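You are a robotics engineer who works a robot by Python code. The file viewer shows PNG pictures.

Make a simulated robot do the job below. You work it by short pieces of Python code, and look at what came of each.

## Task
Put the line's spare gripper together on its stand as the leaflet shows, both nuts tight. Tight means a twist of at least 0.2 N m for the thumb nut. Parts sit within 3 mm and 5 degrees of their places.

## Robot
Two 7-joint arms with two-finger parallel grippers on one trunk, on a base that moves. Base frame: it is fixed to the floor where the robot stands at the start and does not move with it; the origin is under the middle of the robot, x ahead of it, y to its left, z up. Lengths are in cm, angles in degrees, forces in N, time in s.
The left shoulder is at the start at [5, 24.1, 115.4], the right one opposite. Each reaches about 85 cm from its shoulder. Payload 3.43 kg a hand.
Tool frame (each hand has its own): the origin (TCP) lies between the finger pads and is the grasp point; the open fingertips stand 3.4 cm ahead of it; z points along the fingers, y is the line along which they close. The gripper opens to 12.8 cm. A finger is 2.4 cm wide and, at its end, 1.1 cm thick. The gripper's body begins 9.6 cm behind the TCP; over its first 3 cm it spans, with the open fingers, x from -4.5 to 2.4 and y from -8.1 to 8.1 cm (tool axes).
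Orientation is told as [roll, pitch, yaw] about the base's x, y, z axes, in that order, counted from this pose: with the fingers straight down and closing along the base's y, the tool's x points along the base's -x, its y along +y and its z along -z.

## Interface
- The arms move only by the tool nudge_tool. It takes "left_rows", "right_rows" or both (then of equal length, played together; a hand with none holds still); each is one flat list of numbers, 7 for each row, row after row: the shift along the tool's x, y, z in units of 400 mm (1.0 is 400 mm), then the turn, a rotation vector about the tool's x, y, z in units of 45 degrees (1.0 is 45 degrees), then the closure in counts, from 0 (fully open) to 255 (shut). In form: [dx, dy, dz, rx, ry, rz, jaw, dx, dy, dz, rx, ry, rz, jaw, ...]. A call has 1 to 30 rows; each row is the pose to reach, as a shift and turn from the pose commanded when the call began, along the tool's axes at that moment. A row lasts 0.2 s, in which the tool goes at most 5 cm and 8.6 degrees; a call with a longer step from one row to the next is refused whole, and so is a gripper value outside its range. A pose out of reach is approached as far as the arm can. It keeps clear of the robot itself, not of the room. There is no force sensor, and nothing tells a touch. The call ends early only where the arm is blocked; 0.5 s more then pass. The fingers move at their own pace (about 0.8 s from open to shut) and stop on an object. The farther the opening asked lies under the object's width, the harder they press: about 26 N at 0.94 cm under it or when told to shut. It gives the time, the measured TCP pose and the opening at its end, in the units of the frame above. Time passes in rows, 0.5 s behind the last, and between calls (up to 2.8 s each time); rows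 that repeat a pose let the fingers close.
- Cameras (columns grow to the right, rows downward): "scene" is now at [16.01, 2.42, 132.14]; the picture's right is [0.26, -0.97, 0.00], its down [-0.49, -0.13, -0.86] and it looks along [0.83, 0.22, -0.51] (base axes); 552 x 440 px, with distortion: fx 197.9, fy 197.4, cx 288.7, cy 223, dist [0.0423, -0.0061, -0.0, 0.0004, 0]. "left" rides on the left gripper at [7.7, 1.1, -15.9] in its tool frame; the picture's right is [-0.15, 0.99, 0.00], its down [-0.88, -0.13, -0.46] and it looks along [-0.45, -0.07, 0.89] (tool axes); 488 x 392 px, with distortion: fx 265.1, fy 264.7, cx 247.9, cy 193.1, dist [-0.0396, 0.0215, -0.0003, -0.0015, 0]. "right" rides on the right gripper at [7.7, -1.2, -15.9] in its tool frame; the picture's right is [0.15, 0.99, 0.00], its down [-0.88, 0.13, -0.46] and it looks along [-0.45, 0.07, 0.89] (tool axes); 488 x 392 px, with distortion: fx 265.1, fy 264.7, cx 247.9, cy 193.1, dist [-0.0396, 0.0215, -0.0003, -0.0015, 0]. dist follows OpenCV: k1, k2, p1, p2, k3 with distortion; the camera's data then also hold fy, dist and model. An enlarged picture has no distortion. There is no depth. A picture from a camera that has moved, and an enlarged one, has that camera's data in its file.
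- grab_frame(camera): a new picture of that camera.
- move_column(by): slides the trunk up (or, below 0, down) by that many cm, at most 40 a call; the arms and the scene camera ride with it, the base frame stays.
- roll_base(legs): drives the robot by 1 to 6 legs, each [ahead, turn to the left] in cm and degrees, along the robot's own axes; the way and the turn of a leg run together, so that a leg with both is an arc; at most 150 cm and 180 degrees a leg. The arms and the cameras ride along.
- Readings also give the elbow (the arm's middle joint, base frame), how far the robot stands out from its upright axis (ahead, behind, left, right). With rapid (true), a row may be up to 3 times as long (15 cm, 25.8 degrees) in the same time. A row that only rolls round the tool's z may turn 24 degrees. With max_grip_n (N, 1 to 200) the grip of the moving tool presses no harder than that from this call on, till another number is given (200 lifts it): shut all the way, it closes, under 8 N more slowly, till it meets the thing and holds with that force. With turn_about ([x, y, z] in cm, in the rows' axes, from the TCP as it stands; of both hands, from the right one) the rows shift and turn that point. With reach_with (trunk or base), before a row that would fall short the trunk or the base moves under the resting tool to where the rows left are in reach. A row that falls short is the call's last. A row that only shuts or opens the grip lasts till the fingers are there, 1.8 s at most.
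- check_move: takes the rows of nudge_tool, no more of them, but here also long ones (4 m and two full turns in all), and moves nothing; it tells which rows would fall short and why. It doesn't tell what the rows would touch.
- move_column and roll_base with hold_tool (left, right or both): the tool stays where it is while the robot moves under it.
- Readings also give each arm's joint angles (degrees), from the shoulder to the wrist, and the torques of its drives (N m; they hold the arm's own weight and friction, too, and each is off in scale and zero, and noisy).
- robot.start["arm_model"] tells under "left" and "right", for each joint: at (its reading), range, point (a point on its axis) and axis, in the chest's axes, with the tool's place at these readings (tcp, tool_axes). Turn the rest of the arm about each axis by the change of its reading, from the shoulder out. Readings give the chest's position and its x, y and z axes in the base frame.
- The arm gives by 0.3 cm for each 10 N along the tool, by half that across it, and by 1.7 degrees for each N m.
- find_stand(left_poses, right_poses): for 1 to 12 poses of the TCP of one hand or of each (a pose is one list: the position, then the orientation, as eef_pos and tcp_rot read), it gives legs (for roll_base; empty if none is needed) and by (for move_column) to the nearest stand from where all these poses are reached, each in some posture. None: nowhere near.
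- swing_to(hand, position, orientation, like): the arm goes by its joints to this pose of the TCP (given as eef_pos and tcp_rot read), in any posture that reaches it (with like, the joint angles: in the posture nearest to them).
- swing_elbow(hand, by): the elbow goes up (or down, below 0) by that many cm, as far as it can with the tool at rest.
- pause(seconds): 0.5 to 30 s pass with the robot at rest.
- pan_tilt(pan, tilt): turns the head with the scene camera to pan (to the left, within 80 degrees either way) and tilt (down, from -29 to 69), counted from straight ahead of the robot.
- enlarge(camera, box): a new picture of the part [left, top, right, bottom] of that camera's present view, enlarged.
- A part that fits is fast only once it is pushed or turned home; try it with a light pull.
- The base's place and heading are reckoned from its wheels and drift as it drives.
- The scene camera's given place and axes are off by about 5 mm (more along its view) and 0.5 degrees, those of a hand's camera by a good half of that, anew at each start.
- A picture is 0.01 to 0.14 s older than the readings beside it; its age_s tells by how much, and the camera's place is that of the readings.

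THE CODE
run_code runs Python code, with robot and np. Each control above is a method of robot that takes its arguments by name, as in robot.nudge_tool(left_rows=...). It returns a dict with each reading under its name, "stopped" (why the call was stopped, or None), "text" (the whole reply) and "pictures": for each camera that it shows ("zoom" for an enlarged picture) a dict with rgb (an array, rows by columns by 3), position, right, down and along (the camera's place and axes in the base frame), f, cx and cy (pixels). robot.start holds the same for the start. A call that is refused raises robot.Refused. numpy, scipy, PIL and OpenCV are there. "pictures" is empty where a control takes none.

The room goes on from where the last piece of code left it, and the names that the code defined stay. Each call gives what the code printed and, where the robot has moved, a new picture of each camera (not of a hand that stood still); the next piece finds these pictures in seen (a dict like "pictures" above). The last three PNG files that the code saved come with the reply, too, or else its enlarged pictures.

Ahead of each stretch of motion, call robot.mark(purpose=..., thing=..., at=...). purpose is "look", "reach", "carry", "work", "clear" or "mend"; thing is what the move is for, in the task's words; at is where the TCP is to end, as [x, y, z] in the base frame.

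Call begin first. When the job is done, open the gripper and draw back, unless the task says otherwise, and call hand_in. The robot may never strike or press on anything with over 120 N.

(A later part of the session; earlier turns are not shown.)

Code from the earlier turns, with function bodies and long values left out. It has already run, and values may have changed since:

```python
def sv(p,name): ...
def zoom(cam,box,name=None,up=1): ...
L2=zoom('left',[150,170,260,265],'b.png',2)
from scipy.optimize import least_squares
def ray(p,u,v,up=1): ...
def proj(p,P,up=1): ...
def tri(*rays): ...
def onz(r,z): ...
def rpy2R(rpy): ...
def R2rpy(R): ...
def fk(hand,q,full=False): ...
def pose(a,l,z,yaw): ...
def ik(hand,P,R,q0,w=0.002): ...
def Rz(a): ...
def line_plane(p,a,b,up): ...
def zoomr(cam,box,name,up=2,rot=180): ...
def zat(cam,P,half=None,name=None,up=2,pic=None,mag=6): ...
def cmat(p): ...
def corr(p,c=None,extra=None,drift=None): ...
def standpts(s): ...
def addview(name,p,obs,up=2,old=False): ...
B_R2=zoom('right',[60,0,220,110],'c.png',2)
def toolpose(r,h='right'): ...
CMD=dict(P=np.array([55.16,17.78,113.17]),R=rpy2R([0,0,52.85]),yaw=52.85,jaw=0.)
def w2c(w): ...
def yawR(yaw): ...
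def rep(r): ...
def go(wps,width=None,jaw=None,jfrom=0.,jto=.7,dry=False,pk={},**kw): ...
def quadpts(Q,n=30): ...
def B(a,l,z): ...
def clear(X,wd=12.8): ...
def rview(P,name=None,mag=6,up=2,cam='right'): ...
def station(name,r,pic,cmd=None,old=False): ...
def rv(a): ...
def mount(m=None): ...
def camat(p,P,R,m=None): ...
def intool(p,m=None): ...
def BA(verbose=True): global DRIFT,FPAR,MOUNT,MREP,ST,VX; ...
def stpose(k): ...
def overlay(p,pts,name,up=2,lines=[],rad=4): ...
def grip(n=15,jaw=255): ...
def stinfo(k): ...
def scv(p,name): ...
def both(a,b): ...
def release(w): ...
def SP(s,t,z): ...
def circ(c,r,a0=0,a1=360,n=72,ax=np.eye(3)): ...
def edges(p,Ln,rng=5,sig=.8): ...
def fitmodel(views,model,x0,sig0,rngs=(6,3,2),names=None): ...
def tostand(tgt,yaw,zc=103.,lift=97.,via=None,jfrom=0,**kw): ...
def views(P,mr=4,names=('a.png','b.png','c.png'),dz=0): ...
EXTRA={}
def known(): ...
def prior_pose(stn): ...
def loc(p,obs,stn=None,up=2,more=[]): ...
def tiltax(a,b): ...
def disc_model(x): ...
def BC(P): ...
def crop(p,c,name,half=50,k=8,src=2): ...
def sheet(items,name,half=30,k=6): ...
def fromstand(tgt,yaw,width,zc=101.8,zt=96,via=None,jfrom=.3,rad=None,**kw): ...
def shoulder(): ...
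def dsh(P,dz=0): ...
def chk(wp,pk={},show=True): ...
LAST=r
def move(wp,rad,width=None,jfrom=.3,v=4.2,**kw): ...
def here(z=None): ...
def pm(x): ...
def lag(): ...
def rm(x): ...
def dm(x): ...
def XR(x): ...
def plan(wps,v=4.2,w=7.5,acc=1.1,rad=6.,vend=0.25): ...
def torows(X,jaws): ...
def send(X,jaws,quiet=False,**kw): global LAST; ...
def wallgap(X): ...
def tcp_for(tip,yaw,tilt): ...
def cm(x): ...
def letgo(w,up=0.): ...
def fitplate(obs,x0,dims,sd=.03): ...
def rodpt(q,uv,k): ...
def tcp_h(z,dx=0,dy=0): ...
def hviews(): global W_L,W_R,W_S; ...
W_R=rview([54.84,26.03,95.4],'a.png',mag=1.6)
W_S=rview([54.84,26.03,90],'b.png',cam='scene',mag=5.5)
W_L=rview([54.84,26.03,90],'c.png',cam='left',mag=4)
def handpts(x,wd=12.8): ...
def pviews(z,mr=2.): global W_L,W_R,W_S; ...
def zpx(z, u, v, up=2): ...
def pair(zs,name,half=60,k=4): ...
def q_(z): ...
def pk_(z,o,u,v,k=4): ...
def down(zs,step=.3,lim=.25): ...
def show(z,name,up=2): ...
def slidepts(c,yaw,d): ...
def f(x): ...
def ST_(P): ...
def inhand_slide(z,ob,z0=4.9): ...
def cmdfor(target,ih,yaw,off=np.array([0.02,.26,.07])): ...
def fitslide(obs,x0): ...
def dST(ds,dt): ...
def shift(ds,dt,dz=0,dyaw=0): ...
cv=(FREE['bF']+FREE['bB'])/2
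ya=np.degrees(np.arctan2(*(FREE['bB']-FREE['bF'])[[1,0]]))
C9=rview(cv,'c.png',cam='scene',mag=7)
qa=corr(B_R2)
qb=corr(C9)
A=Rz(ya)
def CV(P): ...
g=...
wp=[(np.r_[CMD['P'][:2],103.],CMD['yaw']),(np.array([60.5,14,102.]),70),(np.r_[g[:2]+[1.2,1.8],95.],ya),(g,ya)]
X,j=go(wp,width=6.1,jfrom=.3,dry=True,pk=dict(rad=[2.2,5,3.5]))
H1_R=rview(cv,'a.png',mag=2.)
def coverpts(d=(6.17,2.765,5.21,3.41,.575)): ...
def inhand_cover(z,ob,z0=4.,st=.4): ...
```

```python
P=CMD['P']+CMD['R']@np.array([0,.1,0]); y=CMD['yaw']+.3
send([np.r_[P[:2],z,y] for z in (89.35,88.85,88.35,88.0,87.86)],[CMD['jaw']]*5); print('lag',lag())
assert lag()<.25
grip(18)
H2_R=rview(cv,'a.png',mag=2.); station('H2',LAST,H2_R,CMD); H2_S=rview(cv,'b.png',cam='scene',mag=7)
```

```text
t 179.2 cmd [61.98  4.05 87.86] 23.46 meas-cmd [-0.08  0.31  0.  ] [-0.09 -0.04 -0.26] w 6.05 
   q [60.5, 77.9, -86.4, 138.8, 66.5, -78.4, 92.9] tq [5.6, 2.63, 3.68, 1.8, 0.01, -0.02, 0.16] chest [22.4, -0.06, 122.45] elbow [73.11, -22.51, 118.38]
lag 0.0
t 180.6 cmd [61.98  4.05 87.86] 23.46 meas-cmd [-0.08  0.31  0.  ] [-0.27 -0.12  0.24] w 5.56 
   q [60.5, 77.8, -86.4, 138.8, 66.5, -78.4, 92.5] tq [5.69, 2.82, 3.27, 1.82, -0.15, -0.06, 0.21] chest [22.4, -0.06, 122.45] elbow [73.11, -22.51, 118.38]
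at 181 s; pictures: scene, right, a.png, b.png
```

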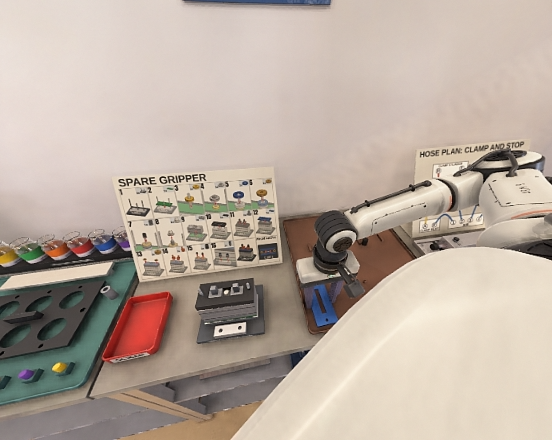

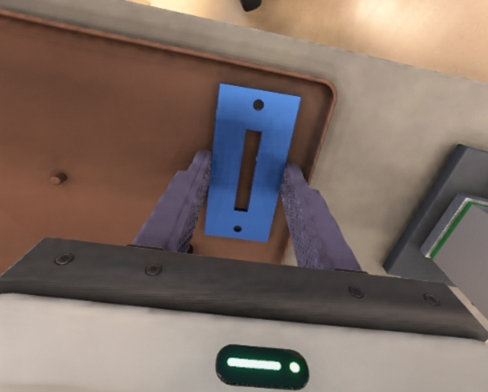

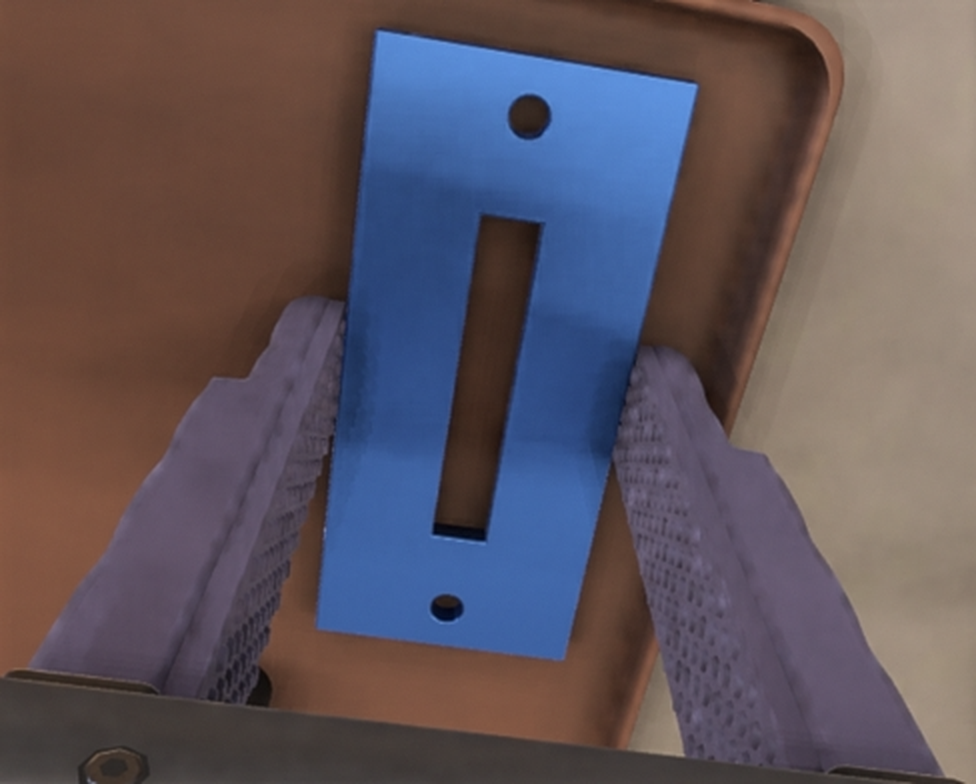

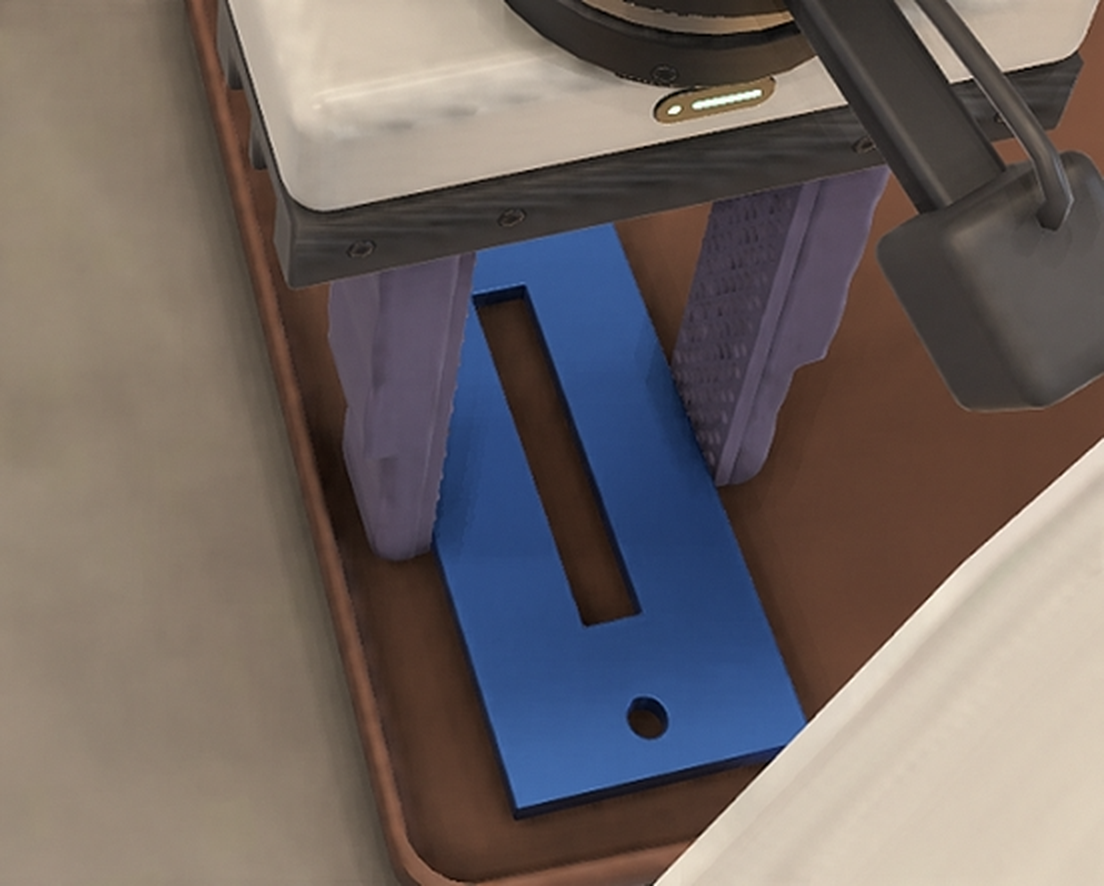

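```python
IC=inhand_cover(H2_R,{'1':(377,29),'2':(698,84),'3':(565,660),'4':(317,628),'hN':(529,116),'hF':(446,607),'s1':(481,213),'s2':(545,223),'s3':(487,541),'s4':(432,535)},z0=3.)
yw=108.14+IC[5]+.15
h=cmdfor(SP(0,0,96.92+.5+.5),IC,yw,off=np.array([0.0,.29,.05])); print(h,yw)
robot.mark(purpose='carry',thing='cover',at=list(h-[0,0,2.75]))
p0=CMD['P']
wp=[(np.r_[p0[:2]+[.1,.2],92.],CMD['yaw']),(np.r_[p0[:2]+[1.2,2.6],99.],40),(np.array([60.,14,103.3]),75),(np.r_[h[:2],103.3],yw),(h,yw)]
X,j=go(wp,dry=True,pk=dict(rad=[2,4,5,1.8])); print(np.c_[X,dsh(X)].round(1))
move(wp,[2,4,5,1.8])
pviews(97,mr=2.)
```

```text
in hand [-0.02  0.    2.89 -0.11 -0.23  0.24  6.19  2.78  3.42  0.59] res [-0.2  0.5  0.6 -0.5 -0.9 -0.6 -0.   0.   0.6  0.2  1.6  0.7 -0.3 -0.1 -0.6 -0.1 -0.3  0.6 -0.4 -0.8]
[ 55.01  25.98 100.76] 108.53004882037021
[[ 62.    4.1  88.6  23.5   0.   24.8]
 [ 62.    4.2  90.3  23.5   0.   24.2]
 [ 62.2   4.6  92.9  25.7   0.   23.9]
 [ 62.7   5.5  95.7  32.3   0.   24.3]
 [ 62.9   6.6  98.4  39.3   0.   25.1]
 [ 62.6   8.   99.8  46.4   0.   25.9]
 [ 61.9   9.5 100.7  53.5   0.   26.6]
 [ 61.3  11.  101.5  60.6   0.   27.4]
 [ 60.7  12.5 102.4  67.7   0.   28.4]
 [ 59.9  14.2 103.   74.8   0.   29.5]
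 [ 59.   16.5 103.3  81.9   0.   31. ]
 [ 57.9  19.  103.3  89.    0.   32.8]
 [ 56.9  21.5 103.3  96.    0.   34.7]
 [ 55.9  23.9 103.3 102.6   0.   36.6]
 [ 55.2  25.6 103.1 107.4   0.   38. ]
 [ 55.   26.  101.5 108.5   0.   38.2]
 [ 55.   26.  100.8 108.5   0.   38.1]]
rows 17 leaflet 14.9 dmin 23.9 dmax 38.2 every row is in reach
t 184.5 cmd [ 55.01  25.98 100.76] 108.53 meas-cmd [-0.11  0.25  0.04] [ 0.09  0.03 -0.23] w 5.56 
   q [84.3, 31.5, -79.8, 110.1, 87.8, -98.4, 22.6] tq [13.42, 0.57, 5.64, 0.38, 0.12, -0.09, 0.15] chest [22.46, -0.06, 122.45] elbow [72.91, 2.31, 120.45]
at 184 s; pictures: scene, right, a.png, b.png, c.png
```

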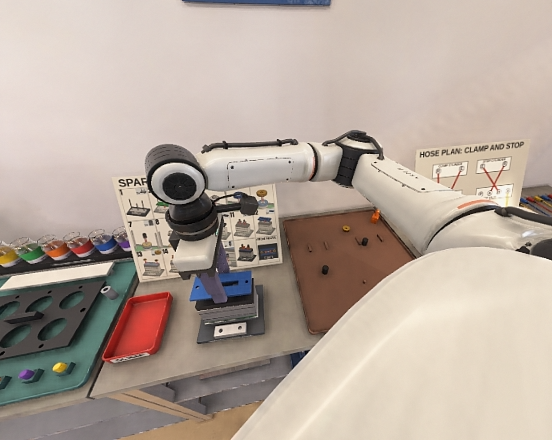

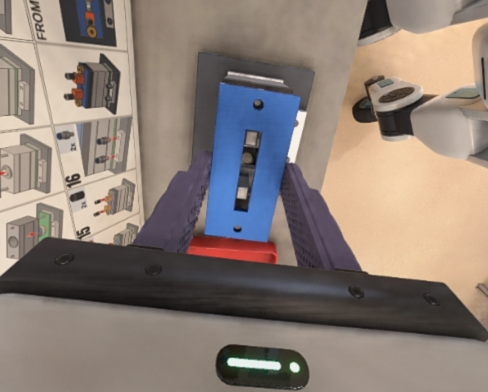

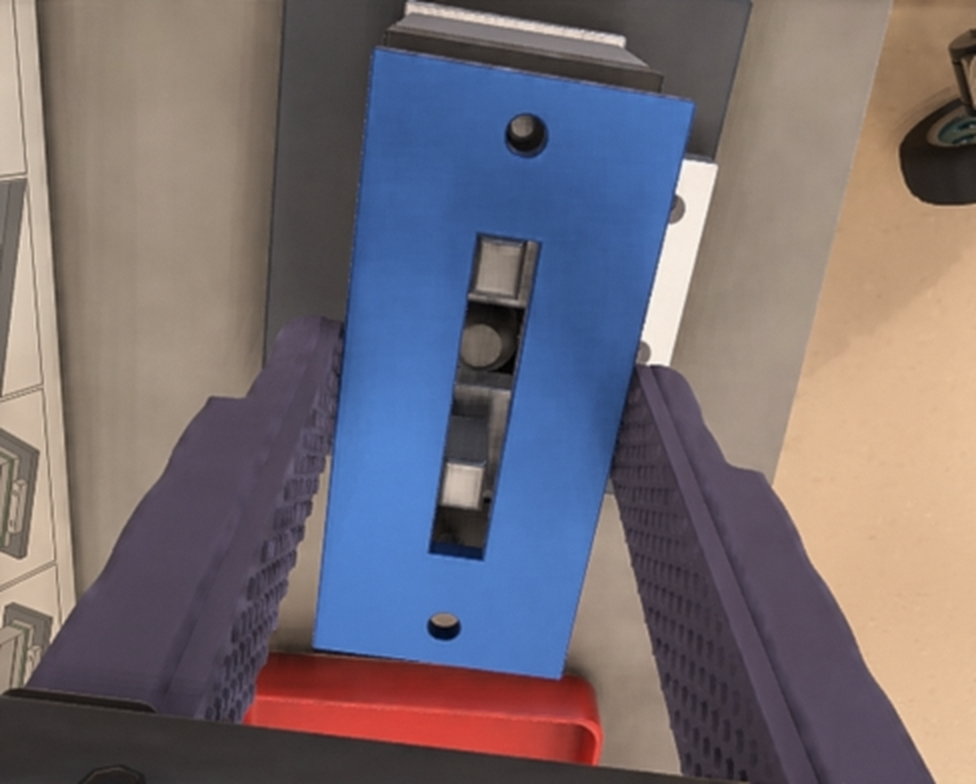

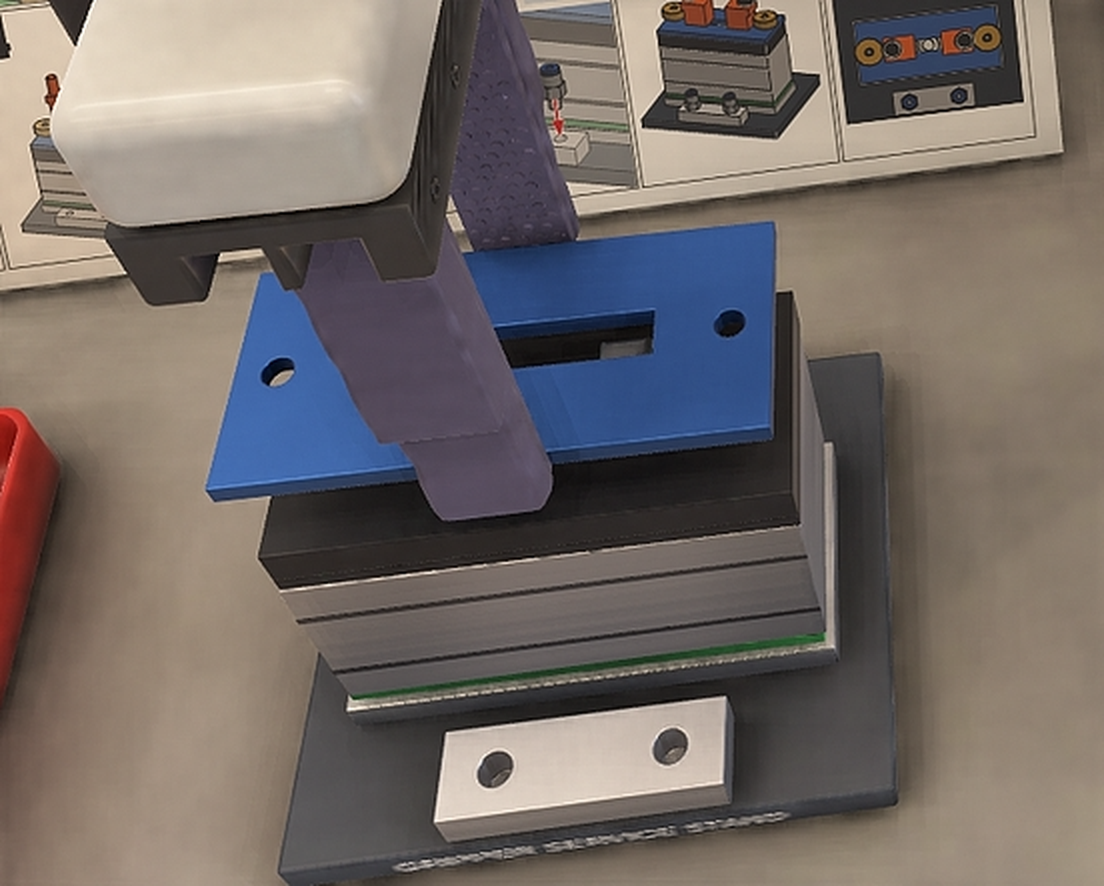

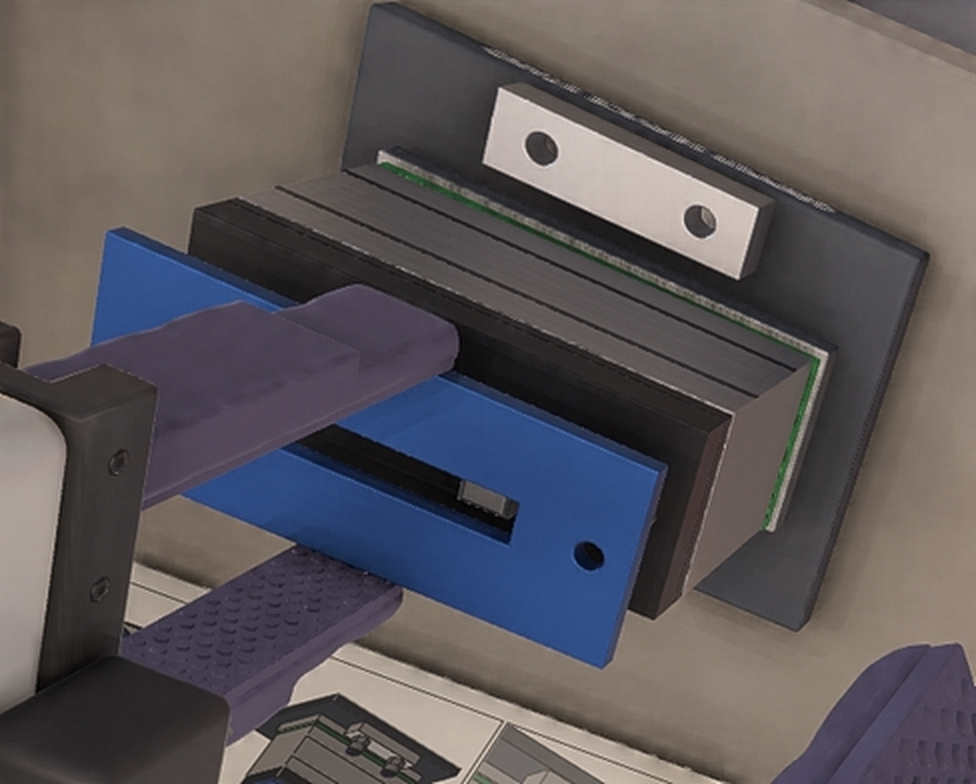

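```python
EXTRA['coneT']=SP(-.04,.02,94.45)
qR=loc(W_R,{'rodR':(523,127),'blkFR':(716,163),'gBR':(386,33),'gFR':(664,75),'coneT':(484,346)},'W')
qS=loc(W_S,{'holeL':(495,769),'holeR':(670,746),'gFL':(258,557),'gFR':(794,493),'gBR':(791,292),'blkFL':(434,821),'blkFR':(726,783),'blkBR':(727,696),'blkBL':(445,732)})
qL=loc(W_L,{'holeR':(541,147),'holeL':(700,221),'gFR':(194,209),'gBL':(656,619)})
x,K=fitplate([(qR,{'BR':(373,47),'FR':(693,100),'FL':(560,679),'BL':(313,647),'R':(526,135),'L':(443,626)}),(qS,{'FL':(206,490),'FR':(771,430),'BR':(775,222),'BL':(261,274),'L':(277,372),'R':(730,323)}),(qL,{'FR':(106,232),'FL':(657,470),'BL':(603,668),'L':(589,555)})],[55,26.29,97.9,0,0,18.14],np.array([6.19,2.78,.5,5.21]))
print(ST_(K['L']),ST_(K['R']))
zR=rview([56.62,21.33,97.2],None,mag=8); cR=proj(corr(zR),[56.62,21.33,97.2])[0]; offs=pair([(zR,cR)],'a.png',half=70,k=6)
zP=rview(SP(0,0,97.2),'b.png',mag=3.6)
```

```text
right loc [ 0.04  0.02  0.03  0.03  0.09 -0.14] res [-0.6 -0.7  0.6  0.8  1.1 -0.6  0.1  0.8 -2.2  0.1]
W true [ 54.98  26.25 100.81] true-cmd [-0.02  0.27  0.05] [ 0.13  0.1  -0.49]
scene loc [-0.08 -0.02 -0.    0.05 -0.   -0.02] res [ 0.4 -0.   0.5 -0.1 -0.6  0.  -1.  -0.1  1.1  0.1  0.   0.3 -1.  -0.1 -0.1 -0.1  0.6  0. ]
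left loc [-0.03 -0.09  0.07 -0.03 -0.01  0.14] res [ 0.1  0.7 -0.1 -0.   0.3 -0.4 -0.3 -0.2]
plate [54.98 26.3  97.89  0.27  0.32 17.93  6.21  2.78  0.5   5.22] res px [-0.3  0.5  0.6  0.6  0.5 -0.3  0.6  0.2 -0.4  0.1  0.8  0.2  0.1 -0.4  0.5 -1.6  0.5 -0.1  0.3 -0.4  1.2 -0.3  1.   0.5  0.5 -0.3  0.7  0.7  0.2  0.1  0.1
  0. ]
[ 5.24  0.01 97.92] [-5.2  -0.03 97.86]
at 184 s; pictures: a.png, b.png
```

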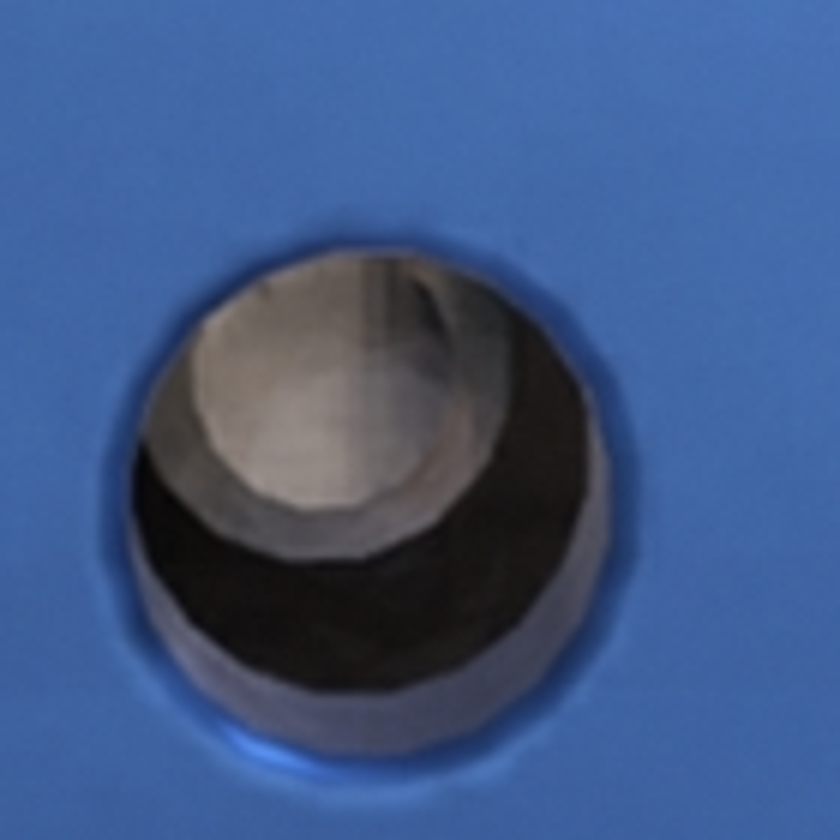

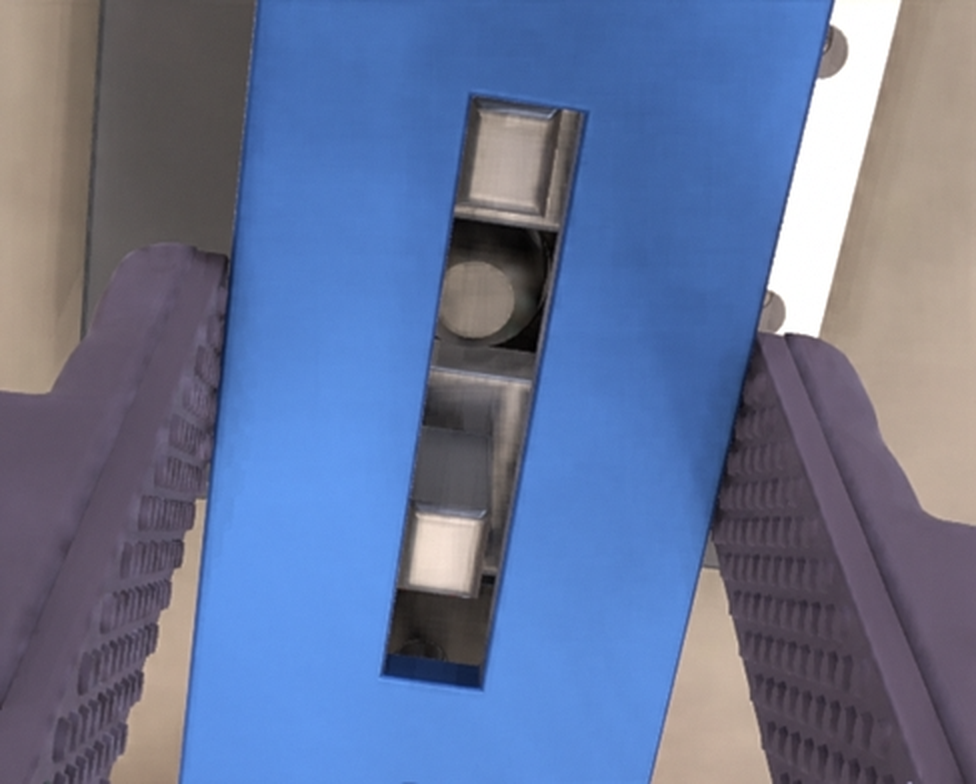

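```python
P=CMD['P']+dST(-.02,0); y=CMD['yaw']+.15
send([np.r_[P[:2],z,y] for z in (100.55,100.3,100.05,99.8)],[255]*4); print('lag',lag())
if lag()<.22: down([98.95],step=.3)
zR=rview([56.62,21.33,96.3],None,mag=8); zL=rview([53.38,31.24,96.3],None,mag=8)
cR=proj(corr(zR),[56.62,21.33,96.3])[0]; cL=proj(corr(zL),[53.38,31.24,96.3])[0]
pviews(96,mr=2.)
offs=pair([(zR,cR),(zL,cL)],'a.png',half=100,k=3); print(offs)
```

```text
t 185.5 cmd [55.01 25.96 99.8 ] 108.68 meas-cmd [-0.05  0.35  0.03] [ 0.09  0.03 -0.08] w 5.56 
   q [83.3, 31.7, -80.5, 110.1, 86.6, -97.5, 21.9] tq [12.77, 0.67, 5.37, 0.36, -0.19, -0.04, 0.09] chest [22.46, -0.05, 122.45] elbow [72.86, 2.48, 119.44]
lag 0.030000000000001137
z 98.95 lag -0.02 xy [-0.1   0.29] [12.6, 0.46, 5.44, 0.69]
[(143, 96), (144, 95)]
at 186 s; pictures: scene, right, b.png, c.png, a.png
```

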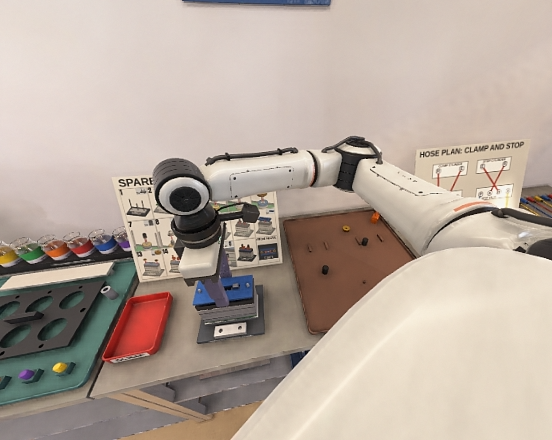

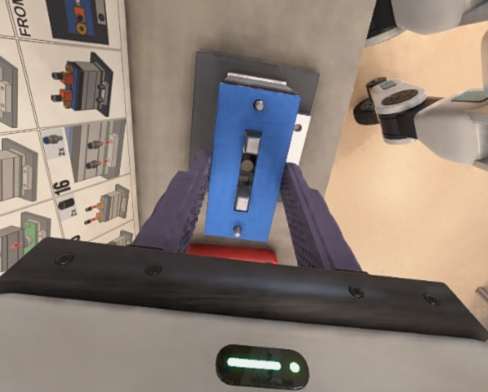

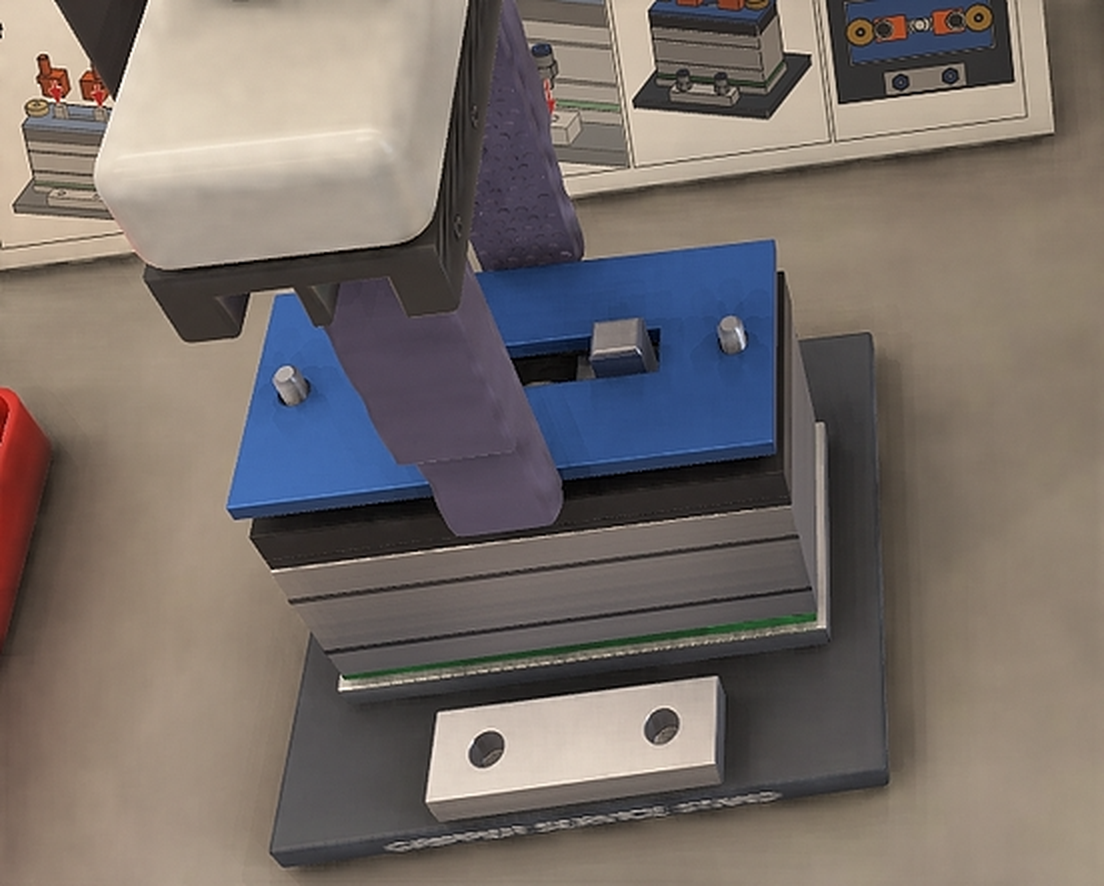

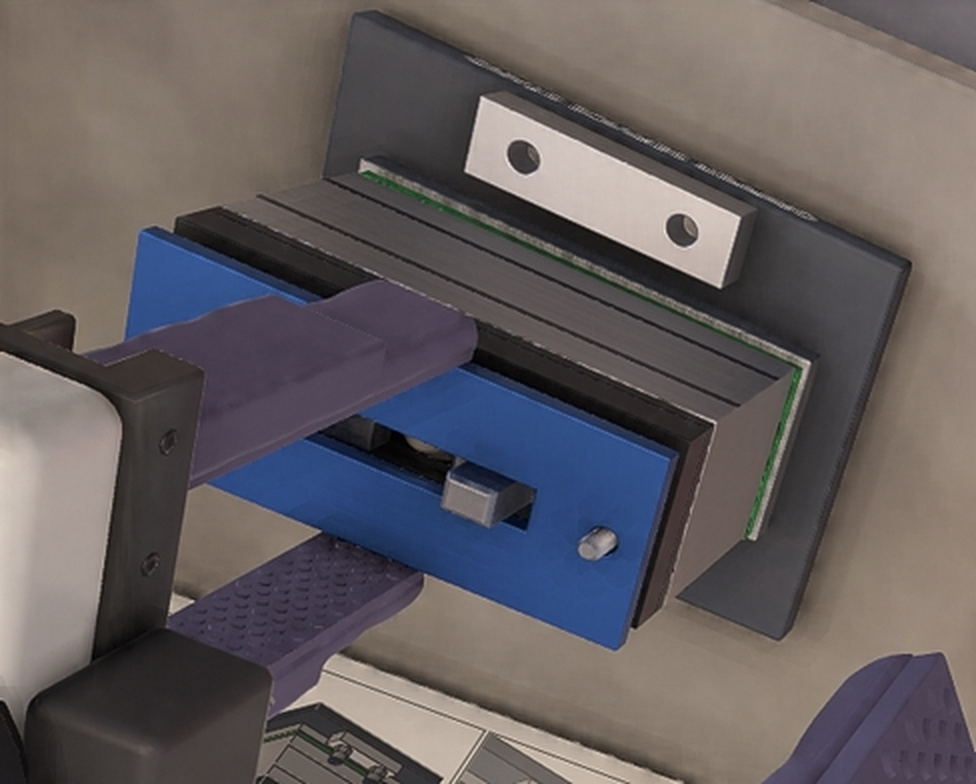

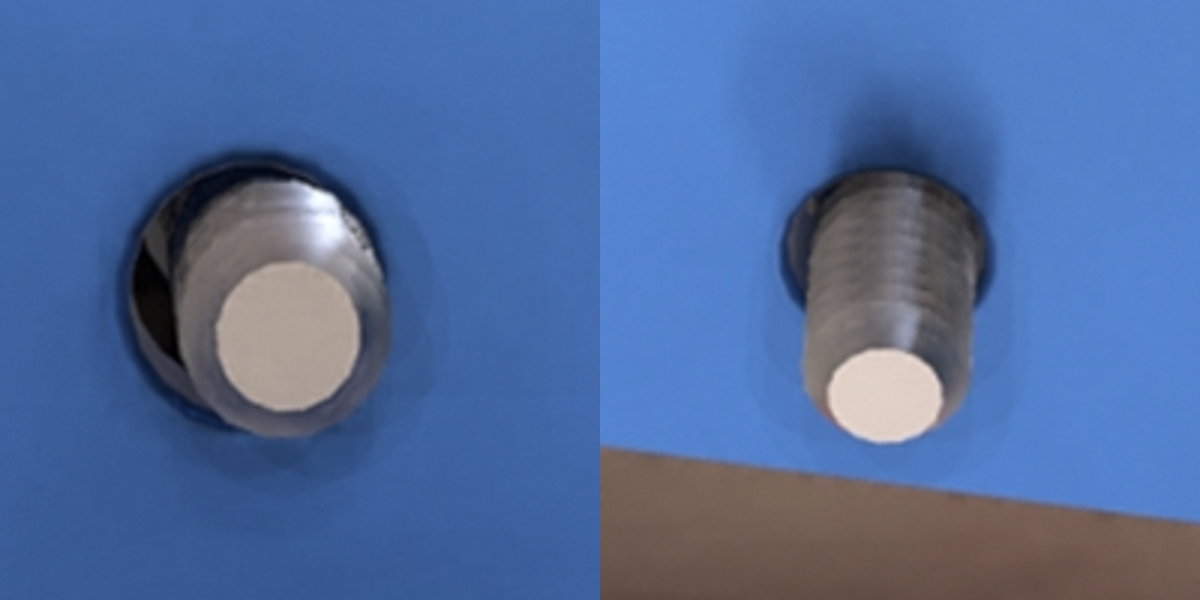

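```python
P0,R0_=prior_pose('W')
zt=P0[2]-IC[2]; print(P0,zt)
for dzt in (.8,.87,.95):
    ztip=zt+dzt
    hR=onz(pk_(zR,offs[0],257,292,3),zt); tR=onz(pk_(zR,offs[0],288,336,3),ztip)
    hL=onz(pk_(zL,offs[1],287,252,3),zt); tL=onz(pk_(zL,offs[1],285,396,3),ztip)
    print(dzt,'R',(ST_(hR)-ST_(tR))[:2].round(3),'L',(ST_(hL)-ST_(tL))[:2].round(3),np.linalg.norm(hL-hR),np.linalg.norm(tL-tR))
```

```text
[54.95 26.24 98.94] 96.05171168391286
0.8 R [0.01 0.06] L [-0.05  0.03] 10.42194627379601 10.484827277355446
0.87 R [0.03 0.05] L [0.   0.02] 10.42194627379601 10.444338045301492
0.95 R [0.04 0.04] L [0.06 0.02] 10.42194627379601 10.398064637239843
at 186 s; pictures: none, as the robot has not moved
```

```python
P=CMD['P']+dST(-.02,-.04); y=CMD['yaw']-.12
send([np.r_[P[:2],z,y] for z in (98.85,98.7,98.5,98.3)],[255]*4); print('lag',lag())
if lag()<.2: down([97.95],step=.2)
pviews(95.5,mr=2.)
```

```text
t 187.5 cmd [54.98 25.93 98.3 ] 108.56 meas-cmd [0.02 0.2  0.15] [-0.19 -0.06  0.24] w 5.56 
   q [82.0, 31.8, -81.4, 110.1, 85.0, -96.5, 21.7] tq [10.97, 0.15, 4.28, 0.43, -0.17, 0.02, 0.09] chest [22.44, -0.06, 122.46] elbow [72.59, 2.1, 119.2]
lag 0.15000000000000568
z 97.95 lag 0.53 xy [0.03 0.26] [8.97, 0.41, 3.26, 0.34]
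at 188 s; pictures: scene, right, a.png, b.png, c.png
```

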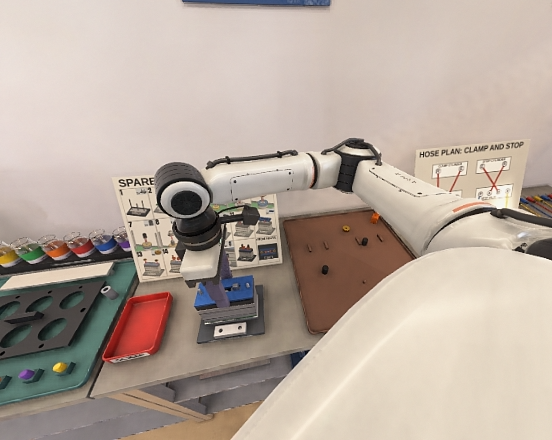

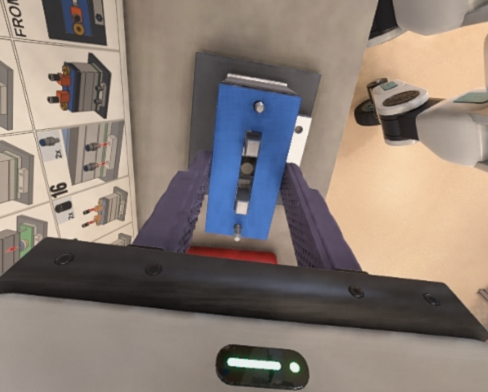

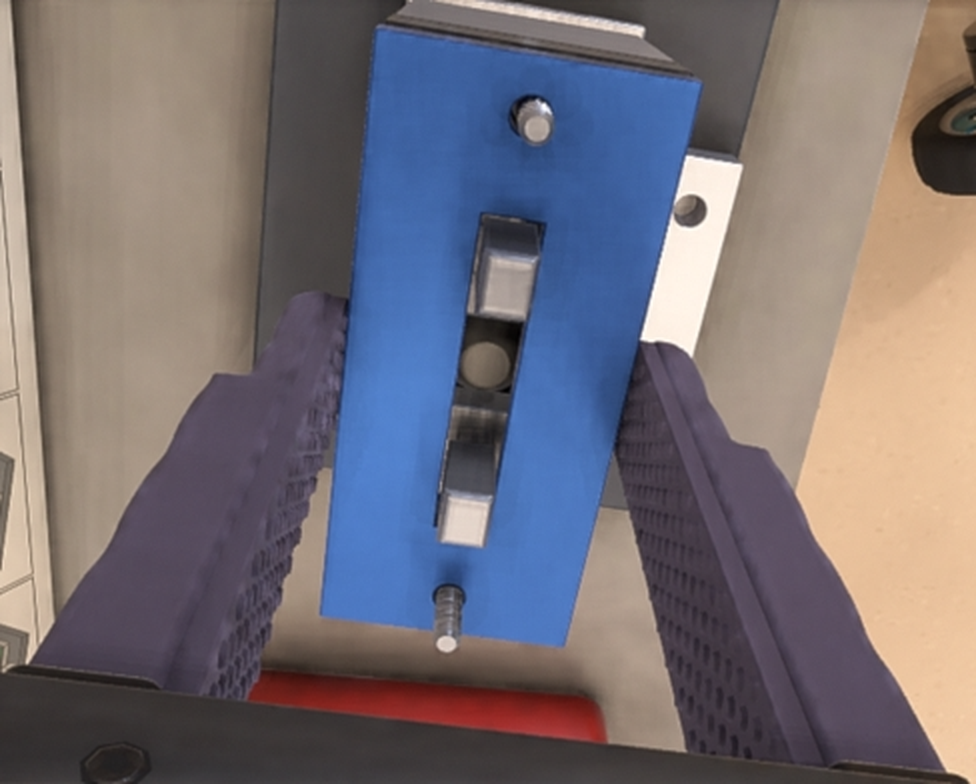

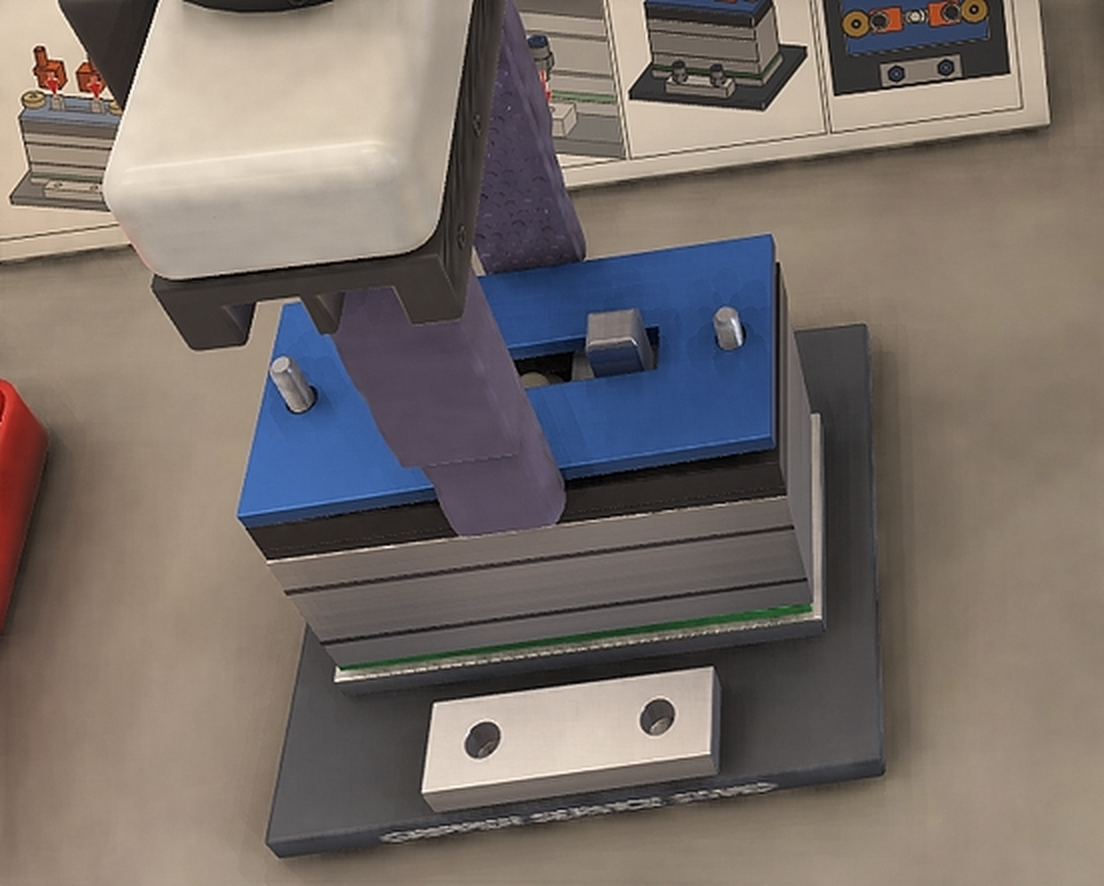

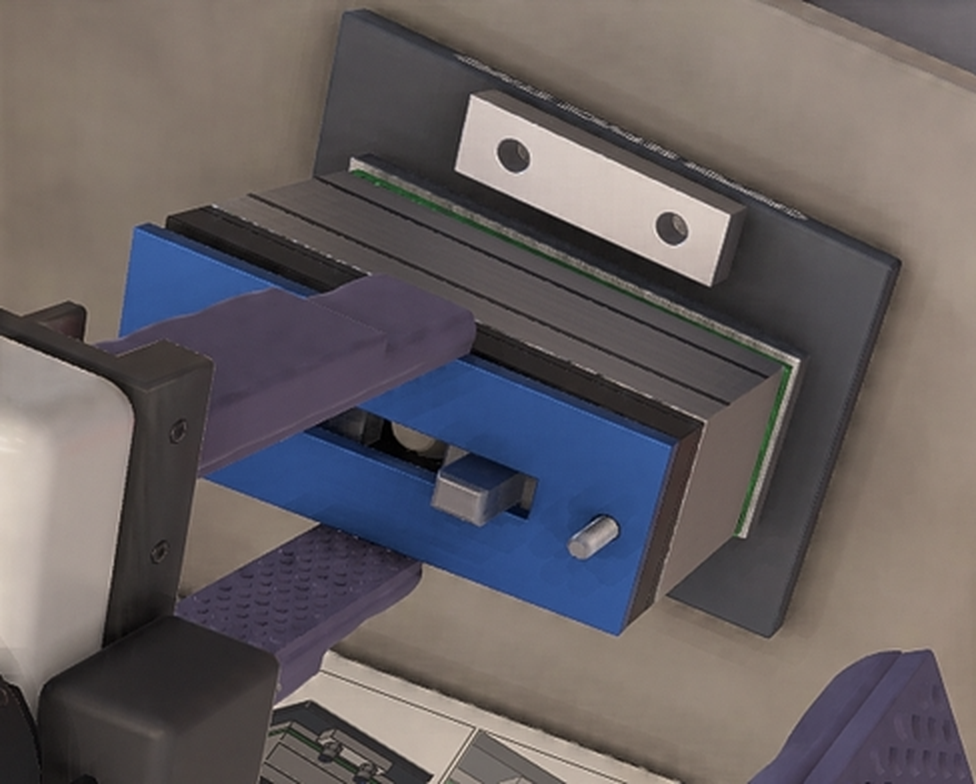

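```python
zR=rview([56.62,21.33,96.3],None,mag=8); zL=rview([53.38,31.24,96.0],None,mag=8)
cR=proj(corr(zR),[56.62,21.33,96.3])[0]; cL=proj(corr(zL),[53.38,31.24,96.0])[0]
offs=pair([(zR,cR),(zL,cL)],'a.png',half=100,k=3); print(offs)
```

```text
[(143, 96), (143, 95)]
at 188 s; pictures: a.png
```

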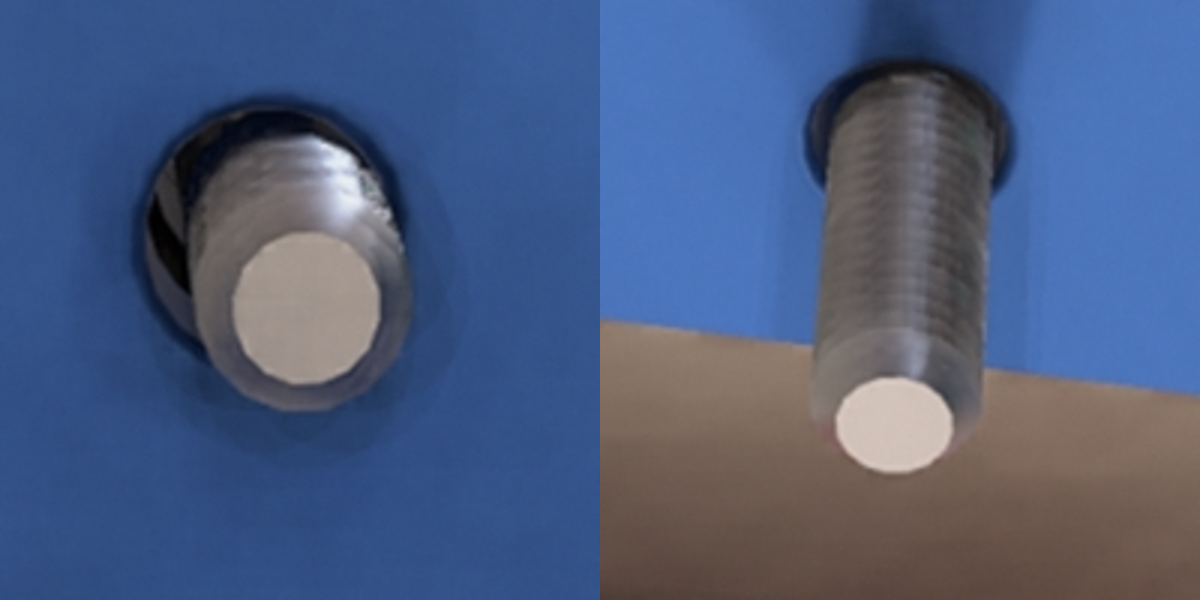

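```python
robot.mark(purpose='mend',thing='cover',at=[54.9,25.9,98.0])
P=CMD['P'].copy(); y=CMD['yaw']; P2=P+dST(.01,-.06)
send([np.r_[P[:2],98.4,y],np.r_[P2[:2],98.45,y-.7],np.r_[P2[:2],98.45,y-.7],np.r_[P2[:2],98.3,y-.7],np.r_[P2[:2],98.15,y-.7]],[255]*5); print('lag',lag())
zR=rview([56.62,21.33,96.3],None,mag=8); zL=rview([53.38,31.24,96.0],None,mag=8)
cR=proj(corr(zR),[56.62,21.33,96.3])[0]; cL=proj(corr(zL),[53.38,31.24,96.0])[0]
pviews(95.5,mr=2.)
offs=pair([(zR,cR),(zL,cL)],'a.png',half=100,k=3); print(offs)
```

```text
t 189.4 cmd [54.92 25.92 98.15] 107.86 meas-cmd [0.1  0.26 0.13] [ 0.57 -0.13  0.04] w 5.52 
   q [81.6, 32.0, -81.3, 110.7, 84.5, -96.2, 22.8] tq [10.29, 0.07, 4.46, 1.2, 0.89, -0.03, 0.22] chest [22.47, -0.05, 122.46] elbow [72.73, 1.98, 118.96]
lag 0.12999999999999545
[(143, 96), (143, 94)]
at 189 s; pictures: scene, b.png, c.png, a.png
```

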